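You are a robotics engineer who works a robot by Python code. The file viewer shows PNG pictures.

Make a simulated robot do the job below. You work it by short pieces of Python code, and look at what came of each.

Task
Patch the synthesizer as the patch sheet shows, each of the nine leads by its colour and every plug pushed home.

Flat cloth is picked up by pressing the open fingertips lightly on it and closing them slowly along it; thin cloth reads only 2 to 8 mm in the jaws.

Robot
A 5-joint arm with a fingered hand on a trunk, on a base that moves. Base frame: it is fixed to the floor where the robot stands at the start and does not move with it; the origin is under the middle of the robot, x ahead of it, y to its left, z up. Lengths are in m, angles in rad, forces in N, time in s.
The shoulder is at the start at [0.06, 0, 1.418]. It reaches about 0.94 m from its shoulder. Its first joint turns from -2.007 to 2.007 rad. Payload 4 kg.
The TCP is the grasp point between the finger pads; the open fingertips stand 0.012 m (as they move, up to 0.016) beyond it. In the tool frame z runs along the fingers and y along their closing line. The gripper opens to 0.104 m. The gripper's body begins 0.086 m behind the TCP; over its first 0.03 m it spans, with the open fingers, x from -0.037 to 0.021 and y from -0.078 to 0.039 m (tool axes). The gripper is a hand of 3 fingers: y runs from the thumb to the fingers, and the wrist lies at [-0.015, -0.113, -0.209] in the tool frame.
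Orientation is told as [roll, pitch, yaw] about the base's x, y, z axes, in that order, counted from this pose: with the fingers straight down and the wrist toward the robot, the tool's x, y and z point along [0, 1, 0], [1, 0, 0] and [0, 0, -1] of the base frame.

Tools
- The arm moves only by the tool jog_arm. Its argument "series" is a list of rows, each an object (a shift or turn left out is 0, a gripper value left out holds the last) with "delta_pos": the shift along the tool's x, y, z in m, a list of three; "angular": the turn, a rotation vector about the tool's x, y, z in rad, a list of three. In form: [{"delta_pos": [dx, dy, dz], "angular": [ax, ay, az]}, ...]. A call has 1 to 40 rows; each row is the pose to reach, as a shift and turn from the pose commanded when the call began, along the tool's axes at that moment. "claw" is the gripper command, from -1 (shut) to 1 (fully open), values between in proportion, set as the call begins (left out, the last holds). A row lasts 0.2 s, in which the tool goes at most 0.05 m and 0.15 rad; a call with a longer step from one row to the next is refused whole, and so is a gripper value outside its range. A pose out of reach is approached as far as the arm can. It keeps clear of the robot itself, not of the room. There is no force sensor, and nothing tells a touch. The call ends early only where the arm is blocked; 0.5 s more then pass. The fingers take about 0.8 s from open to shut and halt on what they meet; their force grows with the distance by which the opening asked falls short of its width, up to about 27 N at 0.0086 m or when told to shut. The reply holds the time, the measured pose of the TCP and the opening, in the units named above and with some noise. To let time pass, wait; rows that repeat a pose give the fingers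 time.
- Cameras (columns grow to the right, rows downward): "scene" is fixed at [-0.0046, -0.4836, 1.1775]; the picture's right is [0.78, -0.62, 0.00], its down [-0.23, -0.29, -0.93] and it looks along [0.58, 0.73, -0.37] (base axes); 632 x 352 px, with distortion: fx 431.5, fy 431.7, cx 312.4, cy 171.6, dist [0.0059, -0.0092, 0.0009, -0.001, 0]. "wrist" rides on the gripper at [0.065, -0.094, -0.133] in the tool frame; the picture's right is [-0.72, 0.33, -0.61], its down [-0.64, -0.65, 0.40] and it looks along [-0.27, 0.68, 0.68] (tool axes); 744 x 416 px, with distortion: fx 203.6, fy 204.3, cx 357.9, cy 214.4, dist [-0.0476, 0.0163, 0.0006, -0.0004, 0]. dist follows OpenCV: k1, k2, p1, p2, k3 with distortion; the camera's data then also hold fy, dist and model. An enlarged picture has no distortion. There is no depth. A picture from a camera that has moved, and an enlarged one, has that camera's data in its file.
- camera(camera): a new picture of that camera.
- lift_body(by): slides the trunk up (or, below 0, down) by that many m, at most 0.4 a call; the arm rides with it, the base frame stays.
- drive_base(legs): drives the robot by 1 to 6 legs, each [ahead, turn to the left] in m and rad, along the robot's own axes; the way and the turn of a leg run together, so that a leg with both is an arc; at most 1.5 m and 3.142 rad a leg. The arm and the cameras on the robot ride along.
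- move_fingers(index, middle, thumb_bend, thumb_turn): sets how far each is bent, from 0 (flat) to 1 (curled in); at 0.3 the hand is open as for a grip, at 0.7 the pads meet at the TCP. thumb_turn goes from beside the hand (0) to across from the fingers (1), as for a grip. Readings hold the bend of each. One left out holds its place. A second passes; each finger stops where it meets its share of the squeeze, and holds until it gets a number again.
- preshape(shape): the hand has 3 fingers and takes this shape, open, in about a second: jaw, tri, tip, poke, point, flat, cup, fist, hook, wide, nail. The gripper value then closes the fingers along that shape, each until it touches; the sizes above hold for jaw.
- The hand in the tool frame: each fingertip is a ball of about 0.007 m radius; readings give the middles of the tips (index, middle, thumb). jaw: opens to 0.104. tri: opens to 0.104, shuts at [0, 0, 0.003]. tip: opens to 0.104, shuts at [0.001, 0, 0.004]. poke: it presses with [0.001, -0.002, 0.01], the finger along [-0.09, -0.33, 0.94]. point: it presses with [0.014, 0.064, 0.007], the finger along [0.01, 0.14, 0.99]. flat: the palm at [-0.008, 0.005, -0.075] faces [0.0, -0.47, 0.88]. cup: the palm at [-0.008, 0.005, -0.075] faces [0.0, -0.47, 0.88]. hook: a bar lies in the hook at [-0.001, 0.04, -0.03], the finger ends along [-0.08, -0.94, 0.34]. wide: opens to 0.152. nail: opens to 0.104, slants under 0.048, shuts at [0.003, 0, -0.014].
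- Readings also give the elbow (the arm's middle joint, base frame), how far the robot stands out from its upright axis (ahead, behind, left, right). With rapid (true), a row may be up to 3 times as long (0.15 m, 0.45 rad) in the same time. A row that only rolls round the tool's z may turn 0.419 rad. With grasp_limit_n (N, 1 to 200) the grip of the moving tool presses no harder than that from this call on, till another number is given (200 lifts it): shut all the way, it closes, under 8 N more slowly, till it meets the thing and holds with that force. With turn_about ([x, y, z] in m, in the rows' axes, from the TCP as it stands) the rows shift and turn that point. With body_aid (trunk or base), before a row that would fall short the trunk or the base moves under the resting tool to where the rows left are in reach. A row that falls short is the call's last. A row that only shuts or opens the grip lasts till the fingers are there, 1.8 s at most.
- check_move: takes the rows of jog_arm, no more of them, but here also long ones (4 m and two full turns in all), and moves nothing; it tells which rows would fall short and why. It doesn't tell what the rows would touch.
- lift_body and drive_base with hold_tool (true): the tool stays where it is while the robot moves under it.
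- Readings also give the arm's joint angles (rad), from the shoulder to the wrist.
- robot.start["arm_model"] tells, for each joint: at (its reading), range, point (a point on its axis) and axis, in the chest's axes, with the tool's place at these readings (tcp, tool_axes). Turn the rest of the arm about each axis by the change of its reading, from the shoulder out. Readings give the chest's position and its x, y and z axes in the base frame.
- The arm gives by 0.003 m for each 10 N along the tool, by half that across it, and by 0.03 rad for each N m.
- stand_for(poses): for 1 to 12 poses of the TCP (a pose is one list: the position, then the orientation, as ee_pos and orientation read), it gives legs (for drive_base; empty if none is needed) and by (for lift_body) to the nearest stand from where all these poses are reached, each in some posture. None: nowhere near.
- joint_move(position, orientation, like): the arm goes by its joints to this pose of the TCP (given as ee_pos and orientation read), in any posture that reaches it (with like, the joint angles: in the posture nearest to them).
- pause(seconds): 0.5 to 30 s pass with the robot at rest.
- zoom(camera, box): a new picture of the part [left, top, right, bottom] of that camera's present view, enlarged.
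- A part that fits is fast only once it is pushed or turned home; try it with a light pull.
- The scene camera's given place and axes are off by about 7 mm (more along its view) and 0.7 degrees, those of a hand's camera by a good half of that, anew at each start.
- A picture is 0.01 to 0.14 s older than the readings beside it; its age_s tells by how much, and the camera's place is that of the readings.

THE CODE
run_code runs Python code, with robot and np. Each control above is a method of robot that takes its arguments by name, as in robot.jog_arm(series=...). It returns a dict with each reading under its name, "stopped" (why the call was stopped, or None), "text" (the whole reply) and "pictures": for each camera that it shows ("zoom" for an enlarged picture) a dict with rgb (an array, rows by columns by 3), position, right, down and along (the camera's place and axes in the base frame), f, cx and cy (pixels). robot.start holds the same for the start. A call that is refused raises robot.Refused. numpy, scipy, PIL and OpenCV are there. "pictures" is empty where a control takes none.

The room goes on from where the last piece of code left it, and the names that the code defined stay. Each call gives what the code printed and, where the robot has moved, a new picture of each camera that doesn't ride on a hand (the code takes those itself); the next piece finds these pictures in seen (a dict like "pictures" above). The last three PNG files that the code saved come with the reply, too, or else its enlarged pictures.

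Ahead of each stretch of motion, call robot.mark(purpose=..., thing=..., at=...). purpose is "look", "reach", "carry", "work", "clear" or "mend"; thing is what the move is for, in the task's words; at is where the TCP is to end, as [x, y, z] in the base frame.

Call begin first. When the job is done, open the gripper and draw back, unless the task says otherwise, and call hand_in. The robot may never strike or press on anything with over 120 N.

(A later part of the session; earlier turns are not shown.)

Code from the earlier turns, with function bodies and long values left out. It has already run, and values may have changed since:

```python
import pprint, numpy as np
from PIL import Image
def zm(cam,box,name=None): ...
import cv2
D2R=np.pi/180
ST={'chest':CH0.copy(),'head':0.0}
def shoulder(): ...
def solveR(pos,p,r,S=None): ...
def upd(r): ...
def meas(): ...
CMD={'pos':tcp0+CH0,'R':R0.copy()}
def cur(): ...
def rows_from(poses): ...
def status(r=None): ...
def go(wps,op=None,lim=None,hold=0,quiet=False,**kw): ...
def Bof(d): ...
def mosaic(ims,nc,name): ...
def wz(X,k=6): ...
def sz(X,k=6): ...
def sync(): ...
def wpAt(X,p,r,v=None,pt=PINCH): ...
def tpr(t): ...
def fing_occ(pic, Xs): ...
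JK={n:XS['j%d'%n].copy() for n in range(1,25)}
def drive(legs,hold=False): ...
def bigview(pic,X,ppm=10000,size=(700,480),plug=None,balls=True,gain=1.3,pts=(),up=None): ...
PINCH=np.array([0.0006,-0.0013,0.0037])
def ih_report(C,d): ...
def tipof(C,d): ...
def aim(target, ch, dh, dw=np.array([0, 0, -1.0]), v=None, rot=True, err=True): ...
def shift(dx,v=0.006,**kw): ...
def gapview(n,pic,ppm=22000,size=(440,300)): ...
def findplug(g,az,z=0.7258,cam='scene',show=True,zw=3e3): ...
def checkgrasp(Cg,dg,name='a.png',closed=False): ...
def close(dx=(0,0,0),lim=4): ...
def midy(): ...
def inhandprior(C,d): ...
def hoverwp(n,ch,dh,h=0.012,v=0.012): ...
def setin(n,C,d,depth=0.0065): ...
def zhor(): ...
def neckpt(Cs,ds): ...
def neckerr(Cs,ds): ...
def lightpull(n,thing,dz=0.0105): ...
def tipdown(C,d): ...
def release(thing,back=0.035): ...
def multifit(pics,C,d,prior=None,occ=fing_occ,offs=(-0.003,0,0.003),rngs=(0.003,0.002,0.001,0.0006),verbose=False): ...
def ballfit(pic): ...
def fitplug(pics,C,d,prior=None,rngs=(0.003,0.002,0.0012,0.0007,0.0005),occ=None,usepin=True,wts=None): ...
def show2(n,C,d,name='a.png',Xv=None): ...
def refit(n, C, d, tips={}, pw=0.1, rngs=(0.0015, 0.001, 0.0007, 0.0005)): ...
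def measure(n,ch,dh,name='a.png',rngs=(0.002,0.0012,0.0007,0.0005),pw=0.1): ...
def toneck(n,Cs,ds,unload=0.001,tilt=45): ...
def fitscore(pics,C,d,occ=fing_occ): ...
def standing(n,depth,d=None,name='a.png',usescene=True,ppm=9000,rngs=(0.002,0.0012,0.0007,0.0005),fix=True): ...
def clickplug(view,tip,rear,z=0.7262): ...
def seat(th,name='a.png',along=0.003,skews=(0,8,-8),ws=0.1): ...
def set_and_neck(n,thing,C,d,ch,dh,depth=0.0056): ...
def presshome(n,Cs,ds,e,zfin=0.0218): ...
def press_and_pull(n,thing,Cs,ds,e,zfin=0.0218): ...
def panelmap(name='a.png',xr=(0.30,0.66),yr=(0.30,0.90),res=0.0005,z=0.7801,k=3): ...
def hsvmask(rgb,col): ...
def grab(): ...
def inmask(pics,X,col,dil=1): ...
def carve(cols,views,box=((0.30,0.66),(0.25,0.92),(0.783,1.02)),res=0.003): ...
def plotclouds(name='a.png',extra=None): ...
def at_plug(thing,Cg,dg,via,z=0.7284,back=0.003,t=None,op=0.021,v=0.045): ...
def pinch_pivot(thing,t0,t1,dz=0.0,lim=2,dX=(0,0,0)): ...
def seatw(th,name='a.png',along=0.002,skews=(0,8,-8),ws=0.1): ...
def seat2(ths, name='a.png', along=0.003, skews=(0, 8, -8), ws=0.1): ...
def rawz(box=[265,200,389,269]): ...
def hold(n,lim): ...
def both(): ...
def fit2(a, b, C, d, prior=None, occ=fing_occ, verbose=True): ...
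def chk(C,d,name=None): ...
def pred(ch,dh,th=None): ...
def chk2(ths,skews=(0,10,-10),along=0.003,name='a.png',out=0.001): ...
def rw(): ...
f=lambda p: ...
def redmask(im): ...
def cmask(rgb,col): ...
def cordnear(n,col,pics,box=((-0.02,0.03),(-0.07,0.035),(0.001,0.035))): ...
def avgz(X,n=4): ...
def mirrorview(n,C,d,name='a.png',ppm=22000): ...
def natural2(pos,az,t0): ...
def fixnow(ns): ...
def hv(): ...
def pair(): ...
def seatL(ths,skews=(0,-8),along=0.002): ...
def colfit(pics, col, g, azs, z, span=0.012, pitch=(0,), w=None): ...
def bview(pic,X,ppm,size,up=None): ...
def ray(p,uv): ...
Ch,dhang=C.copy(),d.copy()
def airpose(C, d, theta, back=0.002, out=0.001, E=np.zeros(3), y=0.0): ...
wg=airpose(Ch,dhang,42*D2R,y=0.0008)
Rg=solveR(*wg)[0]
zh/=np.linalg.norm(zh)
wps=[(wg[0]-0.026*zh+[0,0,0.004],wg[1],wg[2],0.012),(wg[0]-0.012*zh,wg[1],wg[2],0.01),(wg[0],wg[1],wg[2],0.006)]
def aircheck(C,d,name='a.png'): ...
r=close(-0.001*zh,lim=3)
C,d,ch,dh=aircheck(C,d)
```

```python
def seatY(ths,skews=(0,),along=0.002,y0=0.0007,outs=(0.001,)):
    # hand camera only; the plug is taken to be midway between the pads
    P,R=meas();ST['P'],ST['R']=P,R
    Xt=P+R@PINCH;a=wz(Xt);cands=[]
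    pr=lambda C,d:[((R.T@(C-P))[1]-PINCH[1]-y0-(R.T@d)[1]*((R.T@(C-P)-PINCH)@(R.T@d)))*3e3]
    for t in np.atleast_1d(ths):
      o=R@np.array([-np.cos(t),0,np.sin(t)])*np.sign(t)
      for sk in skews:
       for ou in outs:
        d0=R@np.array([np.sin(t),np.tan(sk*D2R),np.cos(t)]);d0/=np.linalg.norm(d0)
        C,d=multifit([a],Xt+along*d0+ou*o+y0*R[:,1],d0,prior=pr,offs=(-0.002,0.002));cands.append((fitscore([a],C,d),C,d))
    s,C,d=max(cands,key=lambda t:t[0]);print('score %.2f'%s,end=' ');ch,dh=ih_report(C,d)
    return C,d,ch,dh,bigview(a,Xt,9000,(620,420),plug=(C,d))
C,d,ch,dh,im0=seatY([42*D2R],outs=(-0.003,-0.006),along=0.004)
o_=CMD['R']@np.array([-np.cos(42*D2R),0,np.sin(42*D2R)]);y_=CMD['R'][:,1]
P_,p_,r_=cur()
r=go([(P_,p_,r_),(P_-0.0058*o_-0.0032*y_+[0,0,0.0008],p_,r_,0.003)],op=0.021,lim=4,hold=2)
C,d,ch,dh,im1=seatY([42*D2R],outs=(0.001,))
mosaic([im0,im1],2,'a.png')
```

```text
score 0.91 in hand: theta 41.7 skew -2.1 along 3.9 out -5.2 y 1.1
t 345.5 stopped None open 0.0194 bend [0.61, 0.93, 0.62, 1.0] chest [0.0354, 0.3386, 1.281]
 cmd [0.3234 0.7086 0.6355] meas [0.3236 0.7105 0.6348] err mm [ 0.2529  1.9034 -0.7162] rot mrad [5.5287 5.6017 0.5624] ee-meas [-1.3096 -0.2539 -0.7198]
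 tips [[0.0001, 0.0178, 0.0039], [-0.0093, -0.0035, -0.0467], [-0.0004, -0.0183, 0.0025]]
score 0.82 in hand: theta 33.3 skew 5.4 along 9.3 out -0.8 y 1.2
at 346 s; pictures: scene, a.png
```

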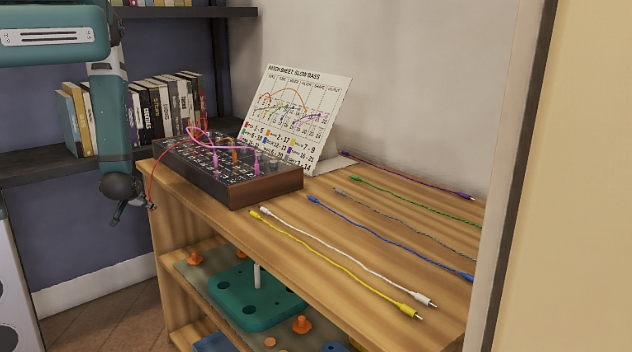

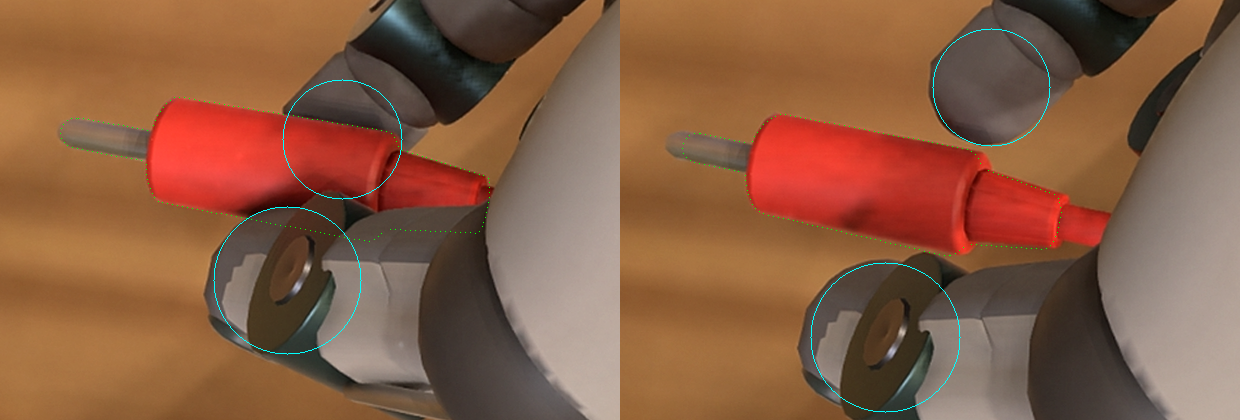

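```python
C,d,ch,dh=aircheck(np.array([0.331,0.714,0.626]),dhang)
Xt=ST['P']+ST['R']@PINCH;a=wz(Xt)
for o in (-0.006,-0.003,0,0.003,0.006):
    u=C-a['position'];u/=np.linalg.norm(u);C0=C+o*u
    C1,d1=fitplug([a],C0,d,prior=lambda c,dd:[(c-C0)@u*1e4],rngs=(0.0015,0.001,0.0006),occ=fing_occ);print(o,'%.3f'%fitscore([a],C1,d1),end=' ');ih_report(C1,d1)
C1,d1=fitplug([a],C,d,prior=None,rngs=(0.002,0.001,0.0006,0.0004),occ=fing_occ);print('free',end=' ');ih_report(C1,d1)
```

```text
scores 0.96 0.95 C [0.3325 0.7201 0.6201] d [ 0.0354  0.1366 -0.99  ]
in hand: theta 41.5 skew -0.8 along 13.0 out 7.6 y 7.1
-0.006 0.936 in hand: theta 42.9 skew -1.4 along 10.0 out 3.5 y 4.3
-0.003 0.967 in hand: theta 43.6 skew -2.1 along 11.1 out 5.8 y 6.0
0 0.938 in hand: theta 44.4 skew -2.8 along 12.1 out 8.2 y 7.7
0.003 0.873 in hand: theta 45.2 skew -3.6 along 13.0 out 10.6 y 9.5
0.006 0.813 in hand: theta 46.0 skew -4.4 along 13.8 out 13.1 y 11.3
free in hand: theta 43.5 skew -2.0 along 11.2 out 5.9 y 6.1
at 346 s; pictures: a.png
```

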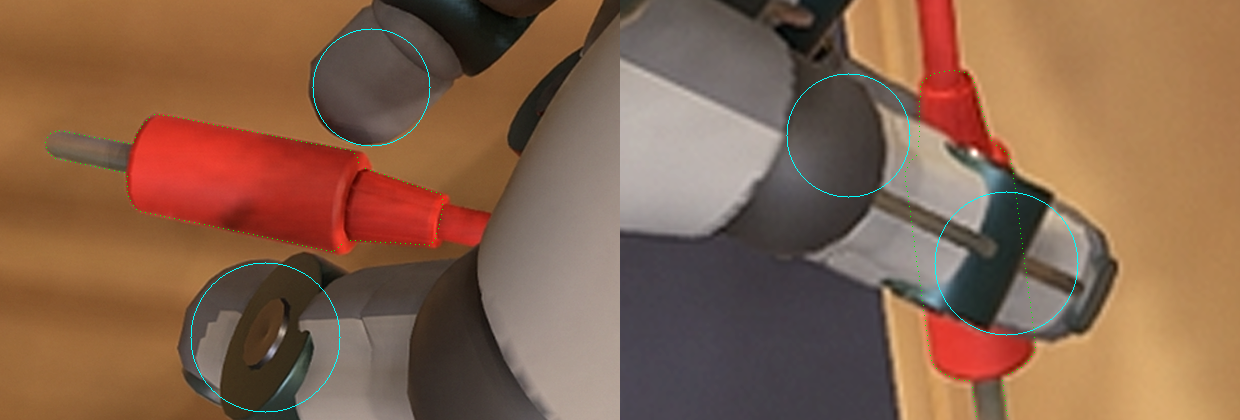

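```python
r=shift(0.0024*o_+0.0036*y_+0.0075*d,v=0.004)
def freefit(ch,dh):
    P,R=meas();ST['P'],ST['R']=P,R
    Xt=P+R@PINCH;a=wz(Xt);C,d=multifit([a],P+R@ch,R@dh,prior=None,rngs=(0.003,0.002,0.001,0.0006,0.0004))
    print('free %.3f'%fitscore([a],C,d),end=' ');ch,dh=ih_report(C,d);return C,d,ch,dh,bigview(a,Xt,9000,(620,420),plug=(C,d))
d42=np.array([np.sin(42*D2R),0,np.cos(42*D2R)]);o42=np.array([-np.cos(42*D2R),0,np.sin(42*D2R)])
C,d,ch,dh,im0=freefit(PINCH+0.003*d42+0.003*o42+[0,0.002,0],d42)
C,d,ch,dh=aircheck(C,d)
```

```text
t 347.1 stopped None open 0.0194 bend [0.61, 0.93, 0.62, 1.0] chest [0.0355, 0.3386, 1.2811]
 cmd [0.3253 0.7135 0.6287] meas [0.3254 0.7149 0.6288] err mm [0.1352 1.4188 0.0688] rot mrad [5.0959 4.4724 0.5738] ee-meas [-1.1486  1.0728 -0.8006]
 tips [[0.0001, 0.0178, 0.0039], [-0.0087, -0.0026, -0.0476], [-0.0004, -0.0183, 0.0025]]
free 0.961 in hand: theta 43.5 skew -2.2 along 3.9 out 3.9 y 2.5
scores 0.96 0.96 C [0.3318 0.7184 0.6213] d [ 0.0325  0.1314 -0.9908]
in hand: theta 41.7 skew -1.1 along 4.9 out 4.4 y 2.5
at 347 s; pictures: scene, a.png
```

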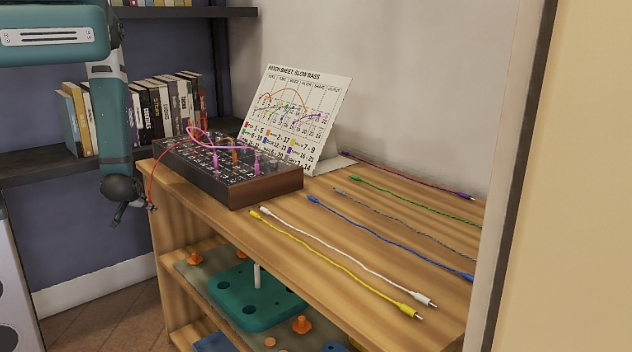

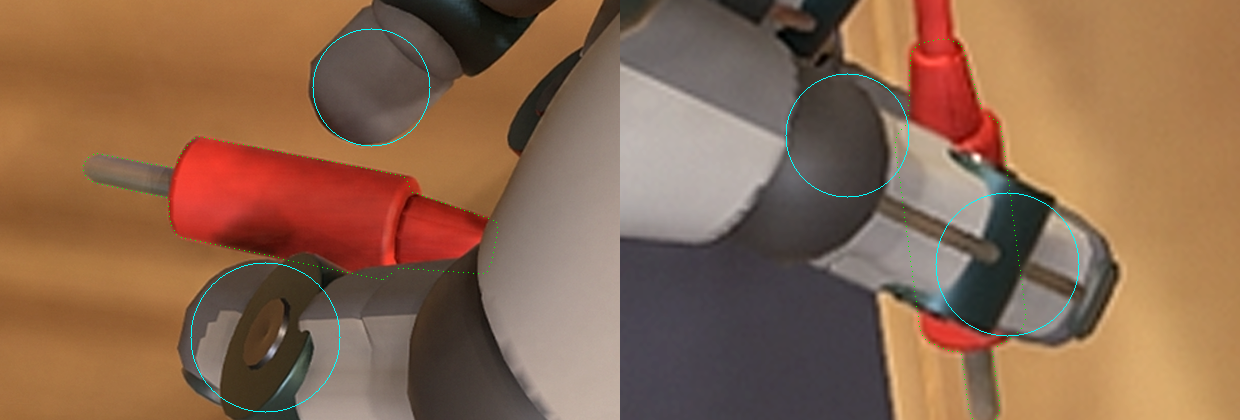

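```python
r=close([0,0,0],lim=2)
C,d,ch,dh,im0=seatY([42*D2R],outs=(0.001,-0.002,0.004),along=0.003,y0=0.001)
C1,d1,ch1,dh1,im1=freefit(ch,dh)
mosaic([im0,im1],2,'a.png')
```

```text
t 348.6 stopped None open 0.0093 bend [0.67, 0.95, 0.65, 1.0] chest [0.0354, 0.3386, 1.281]
 cmd [0.3253 0.7135 0.6287] meas [0.3254 0.715  0.6289] err mm [0.1207 1.5361 0.1825] rot mrad [5.1565 4.3686 0.5759] ee-meas [-1.1342  1.0555 -0.7143]
 tips [[0.0008, 0.0103, 0.0036], [-0.0082, -0.0029, -0.0506], [-0.0004, -0.0143, 0.0035]]
score 0.94 in hand: theta 41.9 skew -1.6 along 3.3 out 1.6 y 1.2
free 0.961 in hand: theta 42.6 skew -2.1 along 4.2 out 3.6 y 2.5
at 349 s; pictures: scene, a.png
```

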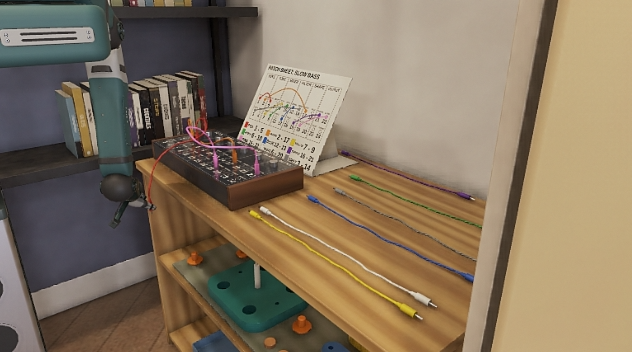

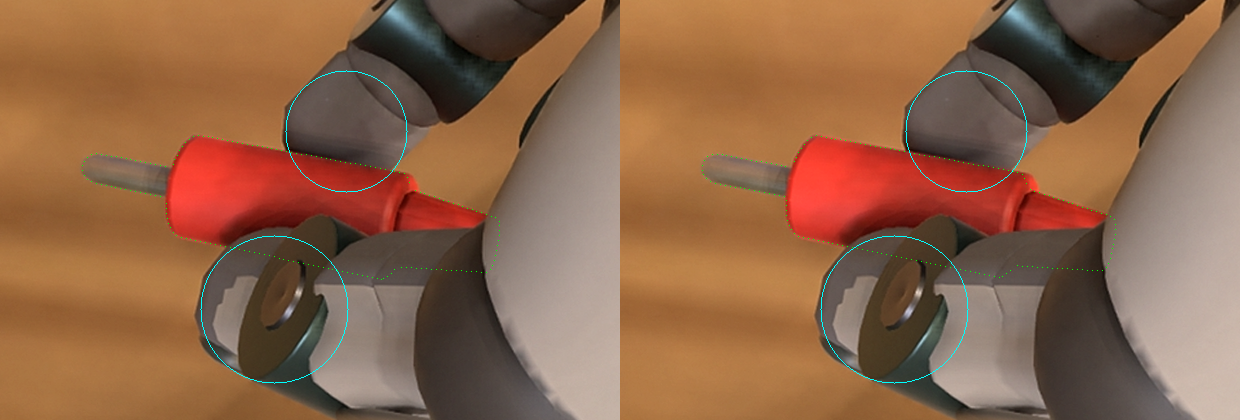

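```python
robot.mark(purpose='carry',thing='red lead, second plug to jack 1',at=[float(x) for x in hoverwp(1,ch,dh)[0]])
t42=tpr(-42*D2R)
wps=[wpAt([0.312,0.714,0.645],cur()[1],cur()[2],0.012),wpAt([0.305,0.725,0.75],*t42),wpAt([0.335,0.745,0.845],*t42),wpAt([0.39,0.77,0.862],*t42)]
r=go(wps,op=0,lim=7,v=0.03,w=0.1,rnd=0.8)
C,d,ch,dh,im0=seatY([42*D2R,55*D2R,30*D2R],outs=(0.001,),along=0.003,y0=0.0005)
mosaic([im0,cv2.resize(zm('scene',[110,70,320,187])['rgb'],(620,345)),robot.camera(camera='wrist')['pictures']['wrist']['rgb'][:,:620]],2,'a.png')
```

```text
t 351.6 stopped None open 0.0092 bend [0.68, 1.0, 0.65, 1.0] chest [0.0354, 0.3386, 1.281]
 cmd [0.3874 0.7699 0.8648] meas [0.3887 0.7744 0.8669] err mm [1.2354 4.5524 2.0944] rot mrad [6.2723 4.0514 0.128 ] ee-meas [ 0.3213 -1.1128 -1.5183]
 tips [[0.0013, 0.0088, 0.005], [-0.0072, -0.002, -0.058], [0.0003, -0.0124, 0.0025]]
score 0.96 in hand: theta 42.2 skew -2.4 along 2.4 out -0.2 y 0.4
at 352 s; pictures: scene, a.png
```

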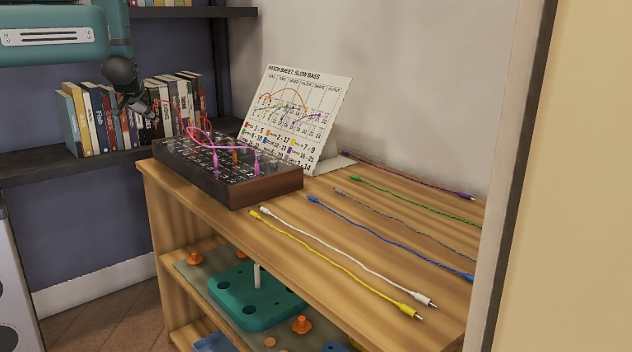

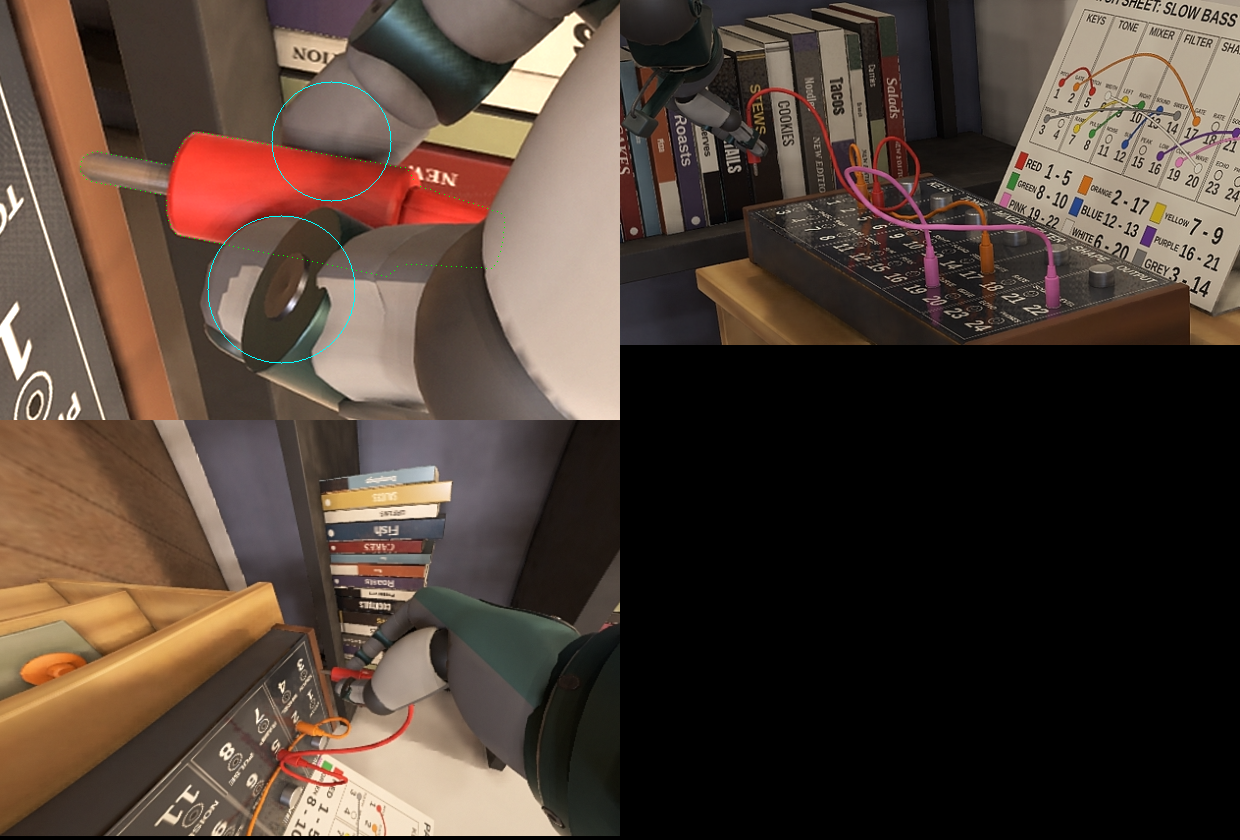

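```python
hw=hoverwp(1,ch,dh,h=0.013);hw=(hw[0]-[0.001,0.004,0.002],)+hw[1:]
r=go([(hw[0]+[-0.025,0,0.022],hw[1],hw[2],0.03),(hw[0]+[0,0,0.006],hw[1],hw[2],0.015),hw],w=0.1,rnd=0.7)
C,d,ch,dh=measure(1,ch,dh)
zm('scene',[130,70,290,159],'b.png')
```

```text
t 353.5 stopped None open 0.0078 bend [0.67, 1.0, 0.66, 1.0] chest [0.0355, 0.3386, 1.281]
 cmd [0.4942 0.804  0.8239] meas [0.4937 0.8055 0.8242] err mm [-0.5102  1.4969  0.2956] rot mrad [2.1144 0.1921 2.6919] ee-meas [-0.0245  0.5292 -2.9154]
 tips [[0.0014, 0.0098, 0.0041], [-0.0077, -0.0017, -0.0591], [0.001, -0.0124, 0.0027]]
panelfix [1, 4, 7, 6] mm/mrad [ 2.7602 -3.5407 -1.3878  0.4082  0.2662  1.3663] rms 0.04924608725088264
cands [(1.55, [-1.3, -4.3, 10.5]), (1.55, [-1.3, -4.3, 10.5]), (1.55, [-1.2, -4.3, 10.5]), (1.55, [-1.3, -4.3, 10.5]), (1.43, [2.1, -1.8, 11.0])]
tip-jack mm [-1.2632 -4.3051 10.4814] d [-0.0129 -0.0031 -0.9999] score 0.76 0.79 true-cmd [ 2.1366 -2.0231 -1.1861]
in hand: theta 42.9 skew -2.7 along 2.8 out -0.7 y 0.0
at 354 s; pictures: scene, a.png, b.png
```

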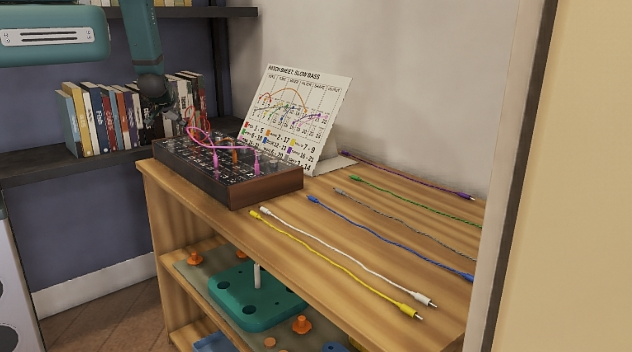

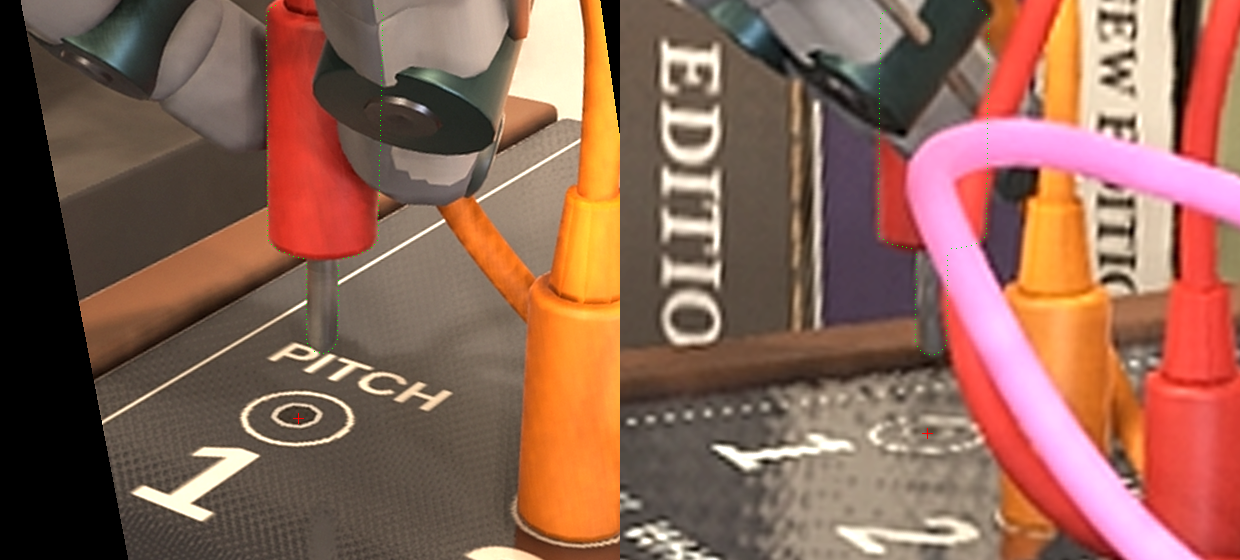

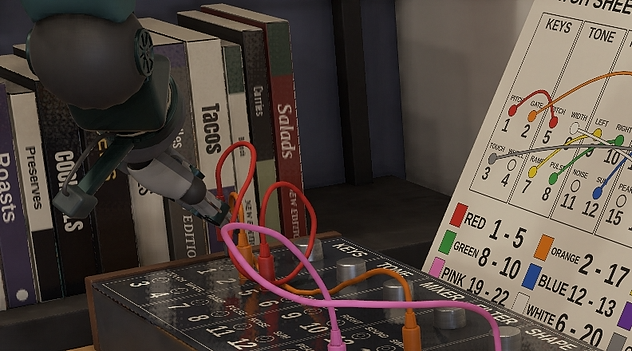

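```python
r=go([aim(JK[1]+[0,0,.0025],ch,dh)],v=.006,w=.06)
C,d,ch,dh=measure(1,ch,dh,name='c.png')
e=(tipof(C,d)-JK[1])*1e3
if np.hypot(e[0],e[1])<2.5 and e[2]>0.5:
    Cs,ds,e=set_and_neck(1,'red plug',C,d,ch,dh)
```

```text
t 355.0 stopped None open 0.0065 bend [0.68, 1.0, 0.66, 1.0] chest [0.0354, 0.3387, 1.281]
 cmd [0.4951 0.8082 0.8159] meas [0.495  0.8088 0.8143] err mm [-0.0444  0.6639 -1.6009] rot mrad [3.6692 6.8779 0.3025] ee-meas [-1.3294 -0.2288  0.775 ]
 tips [[0.0031, 0.0091, 0.0039], [-0.0077, -0.0017, -0.0591], [-0.0001, -0.013, 0.0029]]
panelfix [1, 3, 4, 7, 8] mm/mrad [ 1.989  -2.2256  0.1931  0.2234 -0.7632  0.3149] rms 0.01734499033868434
cands [(1.41, [0.4, 0.6, 2.5]), (1.41, [0.4, 0.6, 2.5]), (1.41, [0.5, 0.6, 2.5]), (1.4, [0.5, 0.7, 2.5]), (1.38, [0.1, 0.4, 2.3])]
tip-jack mm [0.4284 0.6205 2.4603] d [ 0.0429  0.0333 -0.9985] score 0.80 0.61 true-cmd [ 1.9446 -1.5617 -1.4078]
in hand: theta 40.1 skew -1.0 along 2.5 out -1.3 y -0.8
t 356.1 stopped None open 0.0065 bend [0.68, 1.0, 0.66, 1.0] chest [0.0353, 0.3385, 1.2811]
 cmd [0.4946 0.8075 0.8079] meas [0.4934 0.8095 0.8072] err mm [-1.2255  1.9182 -0.7089] rot mrad [ 4.2604  5.6298 -1.672 ] ee-meas [ 0.2801 -0.4626  0.8433]
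 tips [[0.0003, 0.0089, 0.0045], [-0.0077, -0.0017, -0.0591], [-0.0001, -0.013, 0.0029]]
panelfix [3, 4, 7] mm/mrad [ 2.9615 -3.4606  0.4467 -0.3064 -0.1389  1.1894] rms 0.022288029709872793
cands [(1.46, [-0.2, -0.1, -3.1]), (1.45, [-0.2, -0.1, -3.1]), (1.45, [-0.2, -0.0, -3.1]), (1.45, [-0.2, -0.1, -3.1]), (1.45, [-0.2, -0.1, -3.1])]
tip-jack mm [-0.1981 -0.0528 -3.0749] d [ 0.0717  0.0528 -0.996 ] score 0.79 0.67 true-cmd [ 1.736  -1.5425 -0.2622]
in hand: theta 38.4 skew 0.1 along 1.1 out -2.0 y -1.3
panelfix [3, 4, 7, 6] mm/mrad [ 3.0809 -3.2319 -0.1275  0.4836  0.449  -1.1186] rms 0.026941174611540095
cands [(1.51, [0.09, -0.076]), (1.51, [0.09, -0.076]), (1.36, [-0.156, -0.294]), (1.33, [-0.154, -0.287]), (0.86, [-0.246, -0.113]), (0.84, [-0.051, 0.045]), (0.81, [-0.186, -0.018])]
gap mm 10.1 lean [ 0.0904 -0.0756 -0.993 ] C-jack [-2.5872  1.8291 22.7382]
neck err: fwd -0.8 side 5.7 up -0.6
at 358 s; pictures: scene, c.png, b.png, a.png
```

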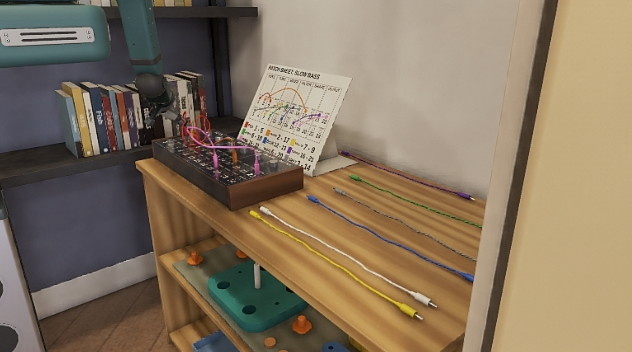

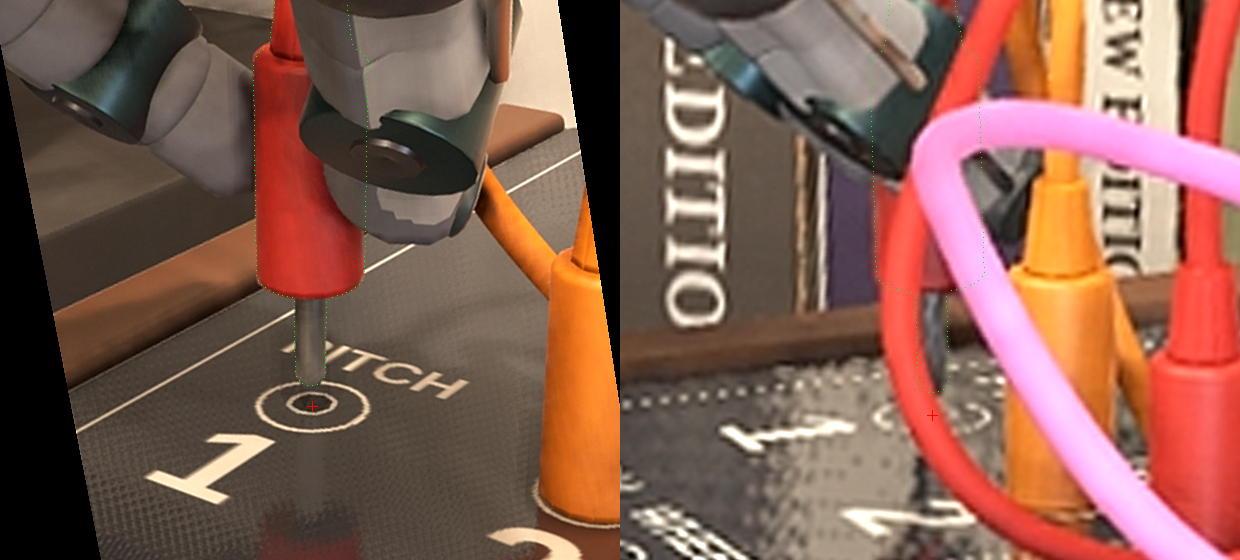

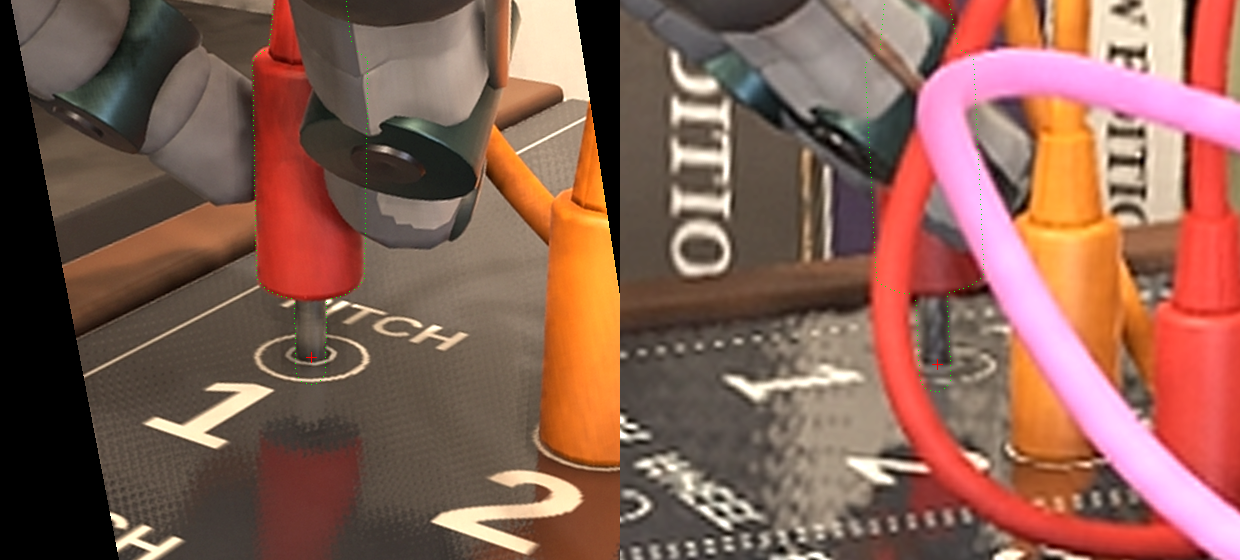

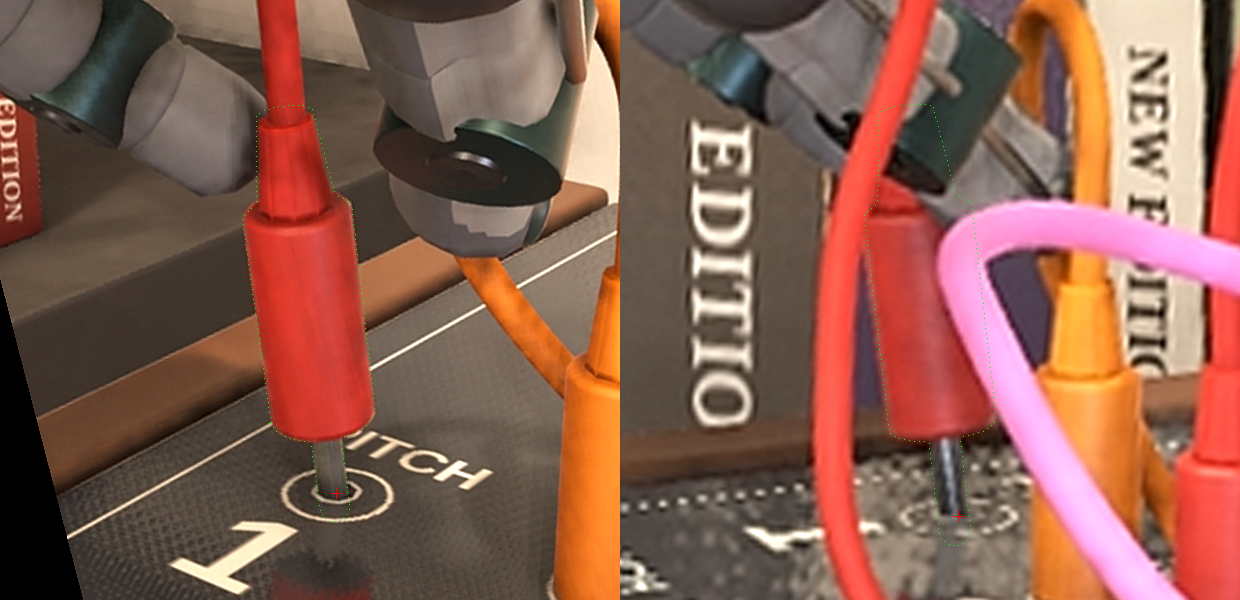

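```python
def upright_side(n,Cs,ds):
    # the closing pinch will push the neck back along the closing line until the plug is upright that way
    yh=ST['R'][:,1]*[1,1,0];yh/=np.linalg.norm(yh);d2_=ds-(ds@yh)*yh;d2_/=np.linalg.norm(d2_)
    h=(Cs[2]-JK[n][2])/-ds[2];C2_=JK[n]-d2_*h;return C2_,d2_,neckerr(C2_,d2_)
Cs2,ds2,e2=upright_side(1,Cs,ds)
press_and_pull(1,'red plug',Cs2,ds2,e2)
```

```text
neck err: fwd -0.3 side 2.1 up -0.5
neck pinch [[0.0022, 0.0048, 0.0043], [-0.0084, -0.003, -0.0518], [0.0001, -0.0107, 0.0029]]
None [[0.0022, 0.0048, 0.0043], [-0.0089, -0.0012, -0.0581], [-0.0016, -0.0108, 0.0029]]
pinch-jack [ 0.4516  2.3538 29.5269] true-cmd [3.3076 1.2212 6.7628] chest tilt 0.0009 0.0007
deflection 7.7 pinch height 29.5
at 362 s; pictures: scene, a.png
```

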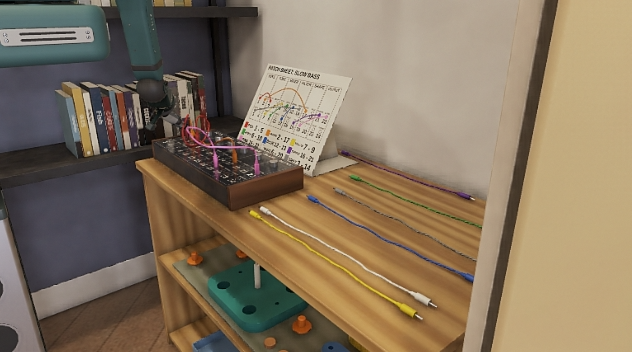

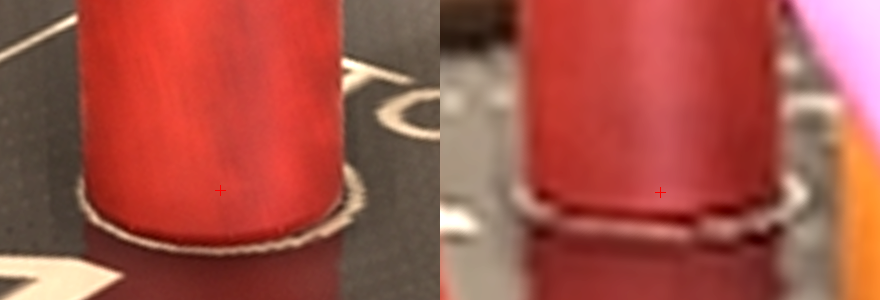

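```python
ims=lightpull(1,'red plug in jack 1',dz=ST['defl']+0.004)
ims+=[gapview(5,sz(JK[5])),gapview(2,sz(JK[2]))]
mosaic(ims,2,'a.png')
```

```text
pinch-jack [-0.2004 -0.0943 31.8078] true-cmd [ 2.684  -1.1856 -2.6711] chest tilt -0.0003 -0.0007
at 364 s; pictures: scene, a.png
```

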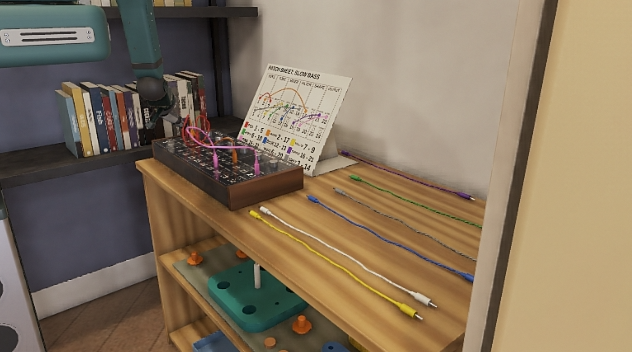

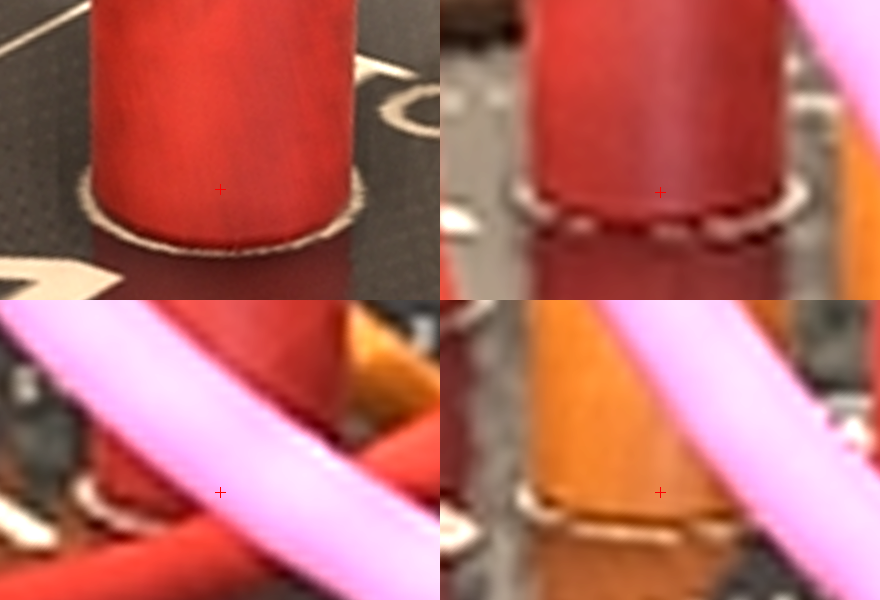

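```python
P_,p_,r_=cur();z_=CMD['R'][:,2]
wps=[(P_+[0,0,0.004],p_,r_,0.003),(P_-z_*0.04+[0,0,0.008],p_,r_,0.02),wpAt([0.43,0.755,0.93],*tpr(-25*D2R),0.035)]
robot.mark(purpose='clear',thing='red plug in jack 1',at=[float(x) for x in wps[-1][0]])
r=go(wps,op=0.022,lim=4,rnd=0.6)
V1=grab()
panelmap(name='a.png',xr=(0.36,0.66),yr=(0.40,0.88),res=0.0004)
zm('scene',[140,90,320,190],'b.png')
Image.fromarray(robot.camera(camera='wrist')['pictures']['wrist']['rgb']).resize((1116,624),Image.LANCZOS).save('c.png')
```

```text
t 365.8 stopped None open 0.0224 bend [0.61, 0.93, 0.62, 1.0] chest [0.0349, 0.3382, 1.281]
 cmd [0.4285 0.7555 0.9334] meas [0.4287 0.7558 0.9336] err mm [0.2381 0.2923 0.1754] rot mrad [3.7406 0.5959 0.3374] ee-meas [-0.6915 -0.5194 -0.7193]
 tips [[-0.0001, 0.0187, 0.0036], [-0.0085, -0.0038, -0.0474], [0.0, -0.0192, 0.0034]]
at 366 s; pictures: scene, a.png, b.png, c.png
```

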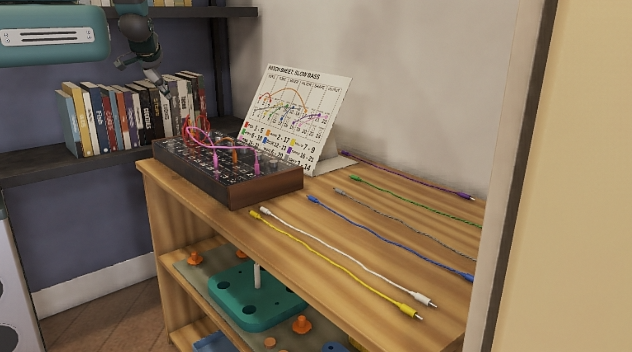

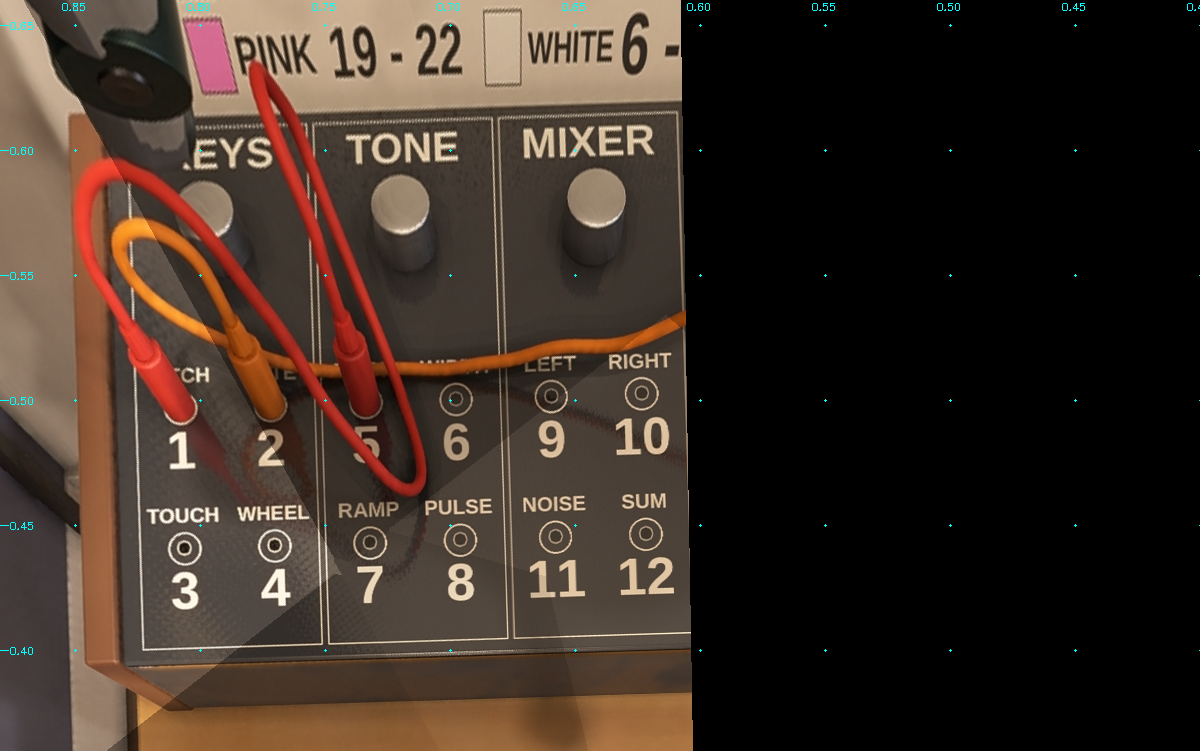

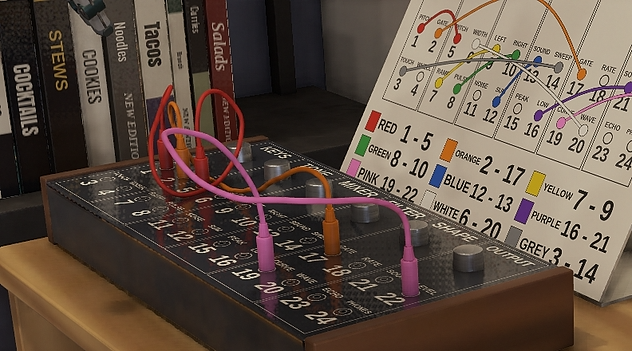

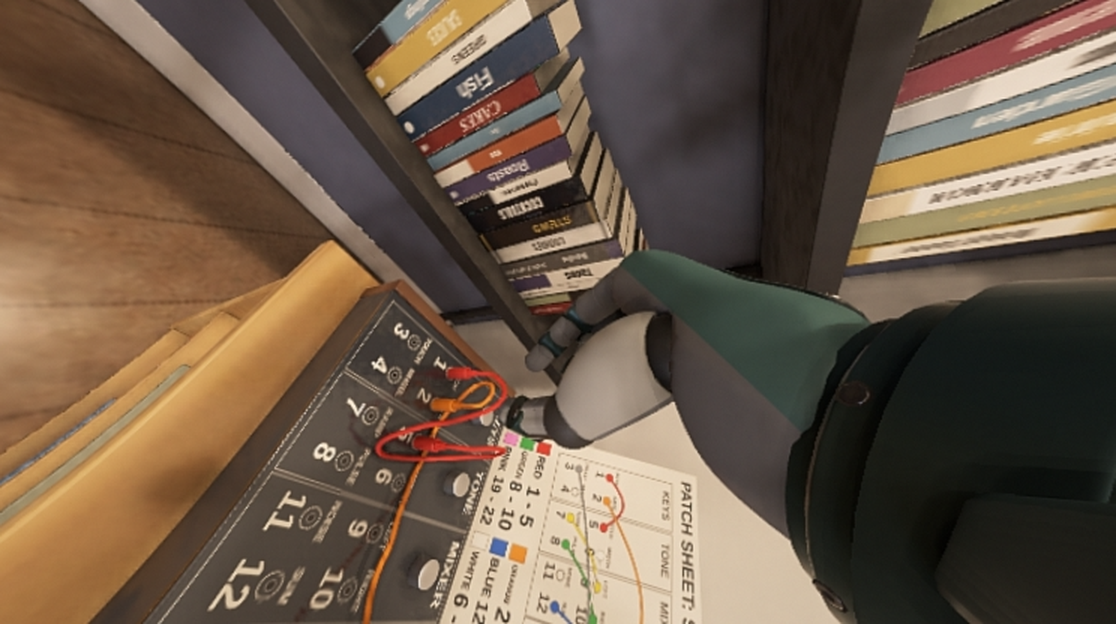

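```python
robot.mark(purpose='reach',thing='yellow lead, first plug',at=[0.44,0.30,0.73])
r=drive([[0,np.radians(92.5)+0.012],[-0.205,0],[0,np.radians(-67.5)]],hold=True)
print(r['text']);print(shoulder(),cur())
```

```text
None [0.0359, 0.3372, 0.181] [0.484, 0.286, 0.397, 0.326] [-0.728, 0.878, 0.0, 2.063, 0.0, -0.56, -0.667]
t 368.3 stopped None open 0.0224 bend [0.61, 0.93, 0.62, 1.0] chest [0.0349, 0.3382, 1.281]
 cmd [0.4275 0.7578 0.933 ] meas [0.4275 0.7578 0.933 ] err mm [0. 0. 0.] rot mrad [1.5209 1.9368 0.8256] ee-meas [-1.13   -0.7368 -0.3445]
 tips [[-0.0001, 0.0187, 0.0036], [-0.0085, -0.0038, -0.0474], [0.0, -0.0192, 0.0034]]
t: 368.3
ee_pos: [0.4264, 0.7571, 0.9327]
orientation: [-0.442, 0.003, 1.425]
opening: 0.0224
shape: tip
bend: [0.61, 0.93, 0.62, 1.0]
fingertips: [[-0.0001, 0.0187, 0.0036], [-0.0085, -0.0038, -0.0474], [0.0, -0.0192, 0.0034]]
joint angles: [-0.728, 0.878, 0.0, 2.063, 0.0, -0.56, -0.667]
elbow: [0.2685, 0.5712, 1.4678]
trunk travel left (down, up): [-0.794, 0.196]
robot x, y, heading: [0.0359, 0.3372, 0.181]
stands out: [0.484, 0.286, 0.397, 0.326]
chest position: [0.0349, 0.3382, 1.281]
chest axes: [[0.9839, 0.1787, 0.0], [-0.1787, 0.9839, -0.0002], [0.0, 0.0002, 1.0]]
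cut short: leg 1
[0.094  0.3487 1.281 ] (array([0.4275, 0.7578, 0.933 ]), np.float64(0.8096081737752254), np.float64(-0.6678615886726353))
at 368 s; pictures: scene
```

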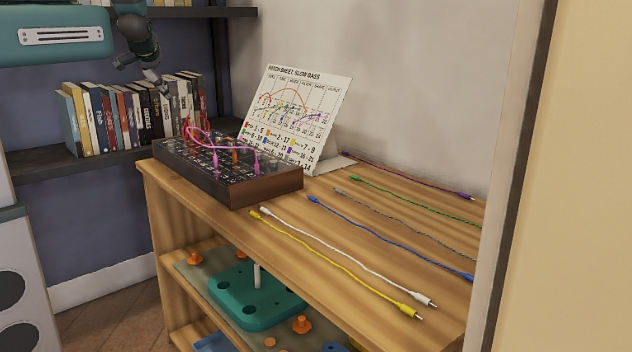

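```python
r=go([wpAt([0.215,0.775,0.935],*tpr(-15*D2R))],v=0.045,w=0.13)
r=drive([[0,np.radians(-88)-0.181],[0.182,0],[0,np.radians(86)]])
print(r['text']);print(shoulder(),cur())
```

```text
t 370.1 stopped None open 0.0224 bend [0.61, 0.93, 0.62, 1.0] chest [0.035, 0.3383, 1.281]
 cmd [0.214  0.7752 0.9387] meas [0.2161 0.7751 0.9407] err mm [ 2.1469 -0.1399  2.0041] rot mrad [ 1.5828 -1.5868  1.9448] ee-meas [-0.6471 -0.3025 -0.2745]
 tips [[-0.0001, 0.0187, 0.0036], [-0.0085, -0.0038, -0.0474], [0.0, -0.0192, 0.0034]]
None [0.0423, 0.1542, -0.043] [0.286, 0.286, 0.445, 0.326] [-1.119, 0.775, 0.0, 2.306, 0.0, -0.628, -0.421]
t 379.4 stopped None open 0.0224 bend [0.61, 0.93, 0.62, 1.0] chest [0.0432, 0.1536, 1.2816]
 cmd [0.3151 0.5402 0.9396] meas [0.3151 0.5402 0.9396] err mm [0. 0. 0.] rot mrad [1.6132 2.9682 0.468 ] ee-meas [-0.9638  1.0881 -0.3769]
 tips [[-0.0001, 0.0187, 0.0036], [-0.0085, -0.0038, -0.0474], [0.0, -0.0192, 0.0034]]
t: 379.4
ee_pos: [0.3141, 0.5413, 0.9392]
orientation: [-0.261, 0.0, 1.409]
opening: 0.0224
shape: tip
bend: [0.61, 0.93, 0.62, 1.0]
fingertips: [[-0.0001, 0.0187, 0.0036], [-0.0085, -0.0038, -0.0474], [0.0, -0.0192, 0.0034]]
joint angles: [-1.119, 0.775, 0.0, 2.306, 0.0, -0.628, -0.421]
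elbow: [0.2268, 0.3821, 1.4993]
trunk travel left (down, up): [-0.794, 0.196]
robot x, y, heading: [0.0423, 0.1542, -0.043]
stands out: [0.286, 0.286, 0.445, 0.326]
chest position: [0.0432, 0.1536, 1.2816]
chest axes: [[0.9991, -0.0425, -0.0002], [0.0425, 0.9991, -0.0001], [0.0002, 0.0001, 1.0]]
[0.1031 0.1509 1.2816] (array([0.3151, 0.5402, 0.9396]), np.float64(0.8781399198798289), np.float64(-0.42324485594341554))
at 379 s; pictures: scene
```

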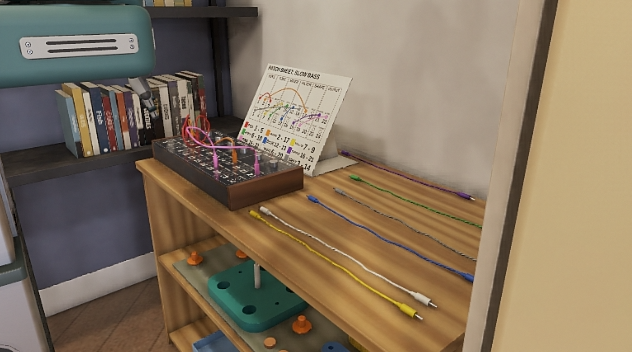

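```python
x=fixnow([11,12,15,16,8,7,13,14,9,10,20]);print('true-cmd',(ST['P']-CMD['pos'])*1e3)
Cy,dy,im1=findplug([0.440,0.302],91)
Cw,dw_,im2=findplug([0.472,0.305],92)
mosaic([im1,im2],2,'a.png')
V2=grab();carve(['pink','orange','red'],[V2[0],V2[1]]);plotclouds('b.png')
```

```text
panelfix [11, 12, 16, 8, 7, 14, 9, 20] mm/mrad [ 2.6291 -0.355  -1.4559 -2.9289  0.4655 -1.9961] rms 0.028512382138400374
true-cmd [ 2.6291 -0.355  -1.4559]
plug [0.4415 0.3035 0.7256] az 92.7 pitch -0.2 rel 68.4 D 0.371
plug [0.4713 0.3072 0.7257] az 93.0 pitch -0.6 rel 70.0 D 0.400
at 379 s; pictures: a.png, b.png
```

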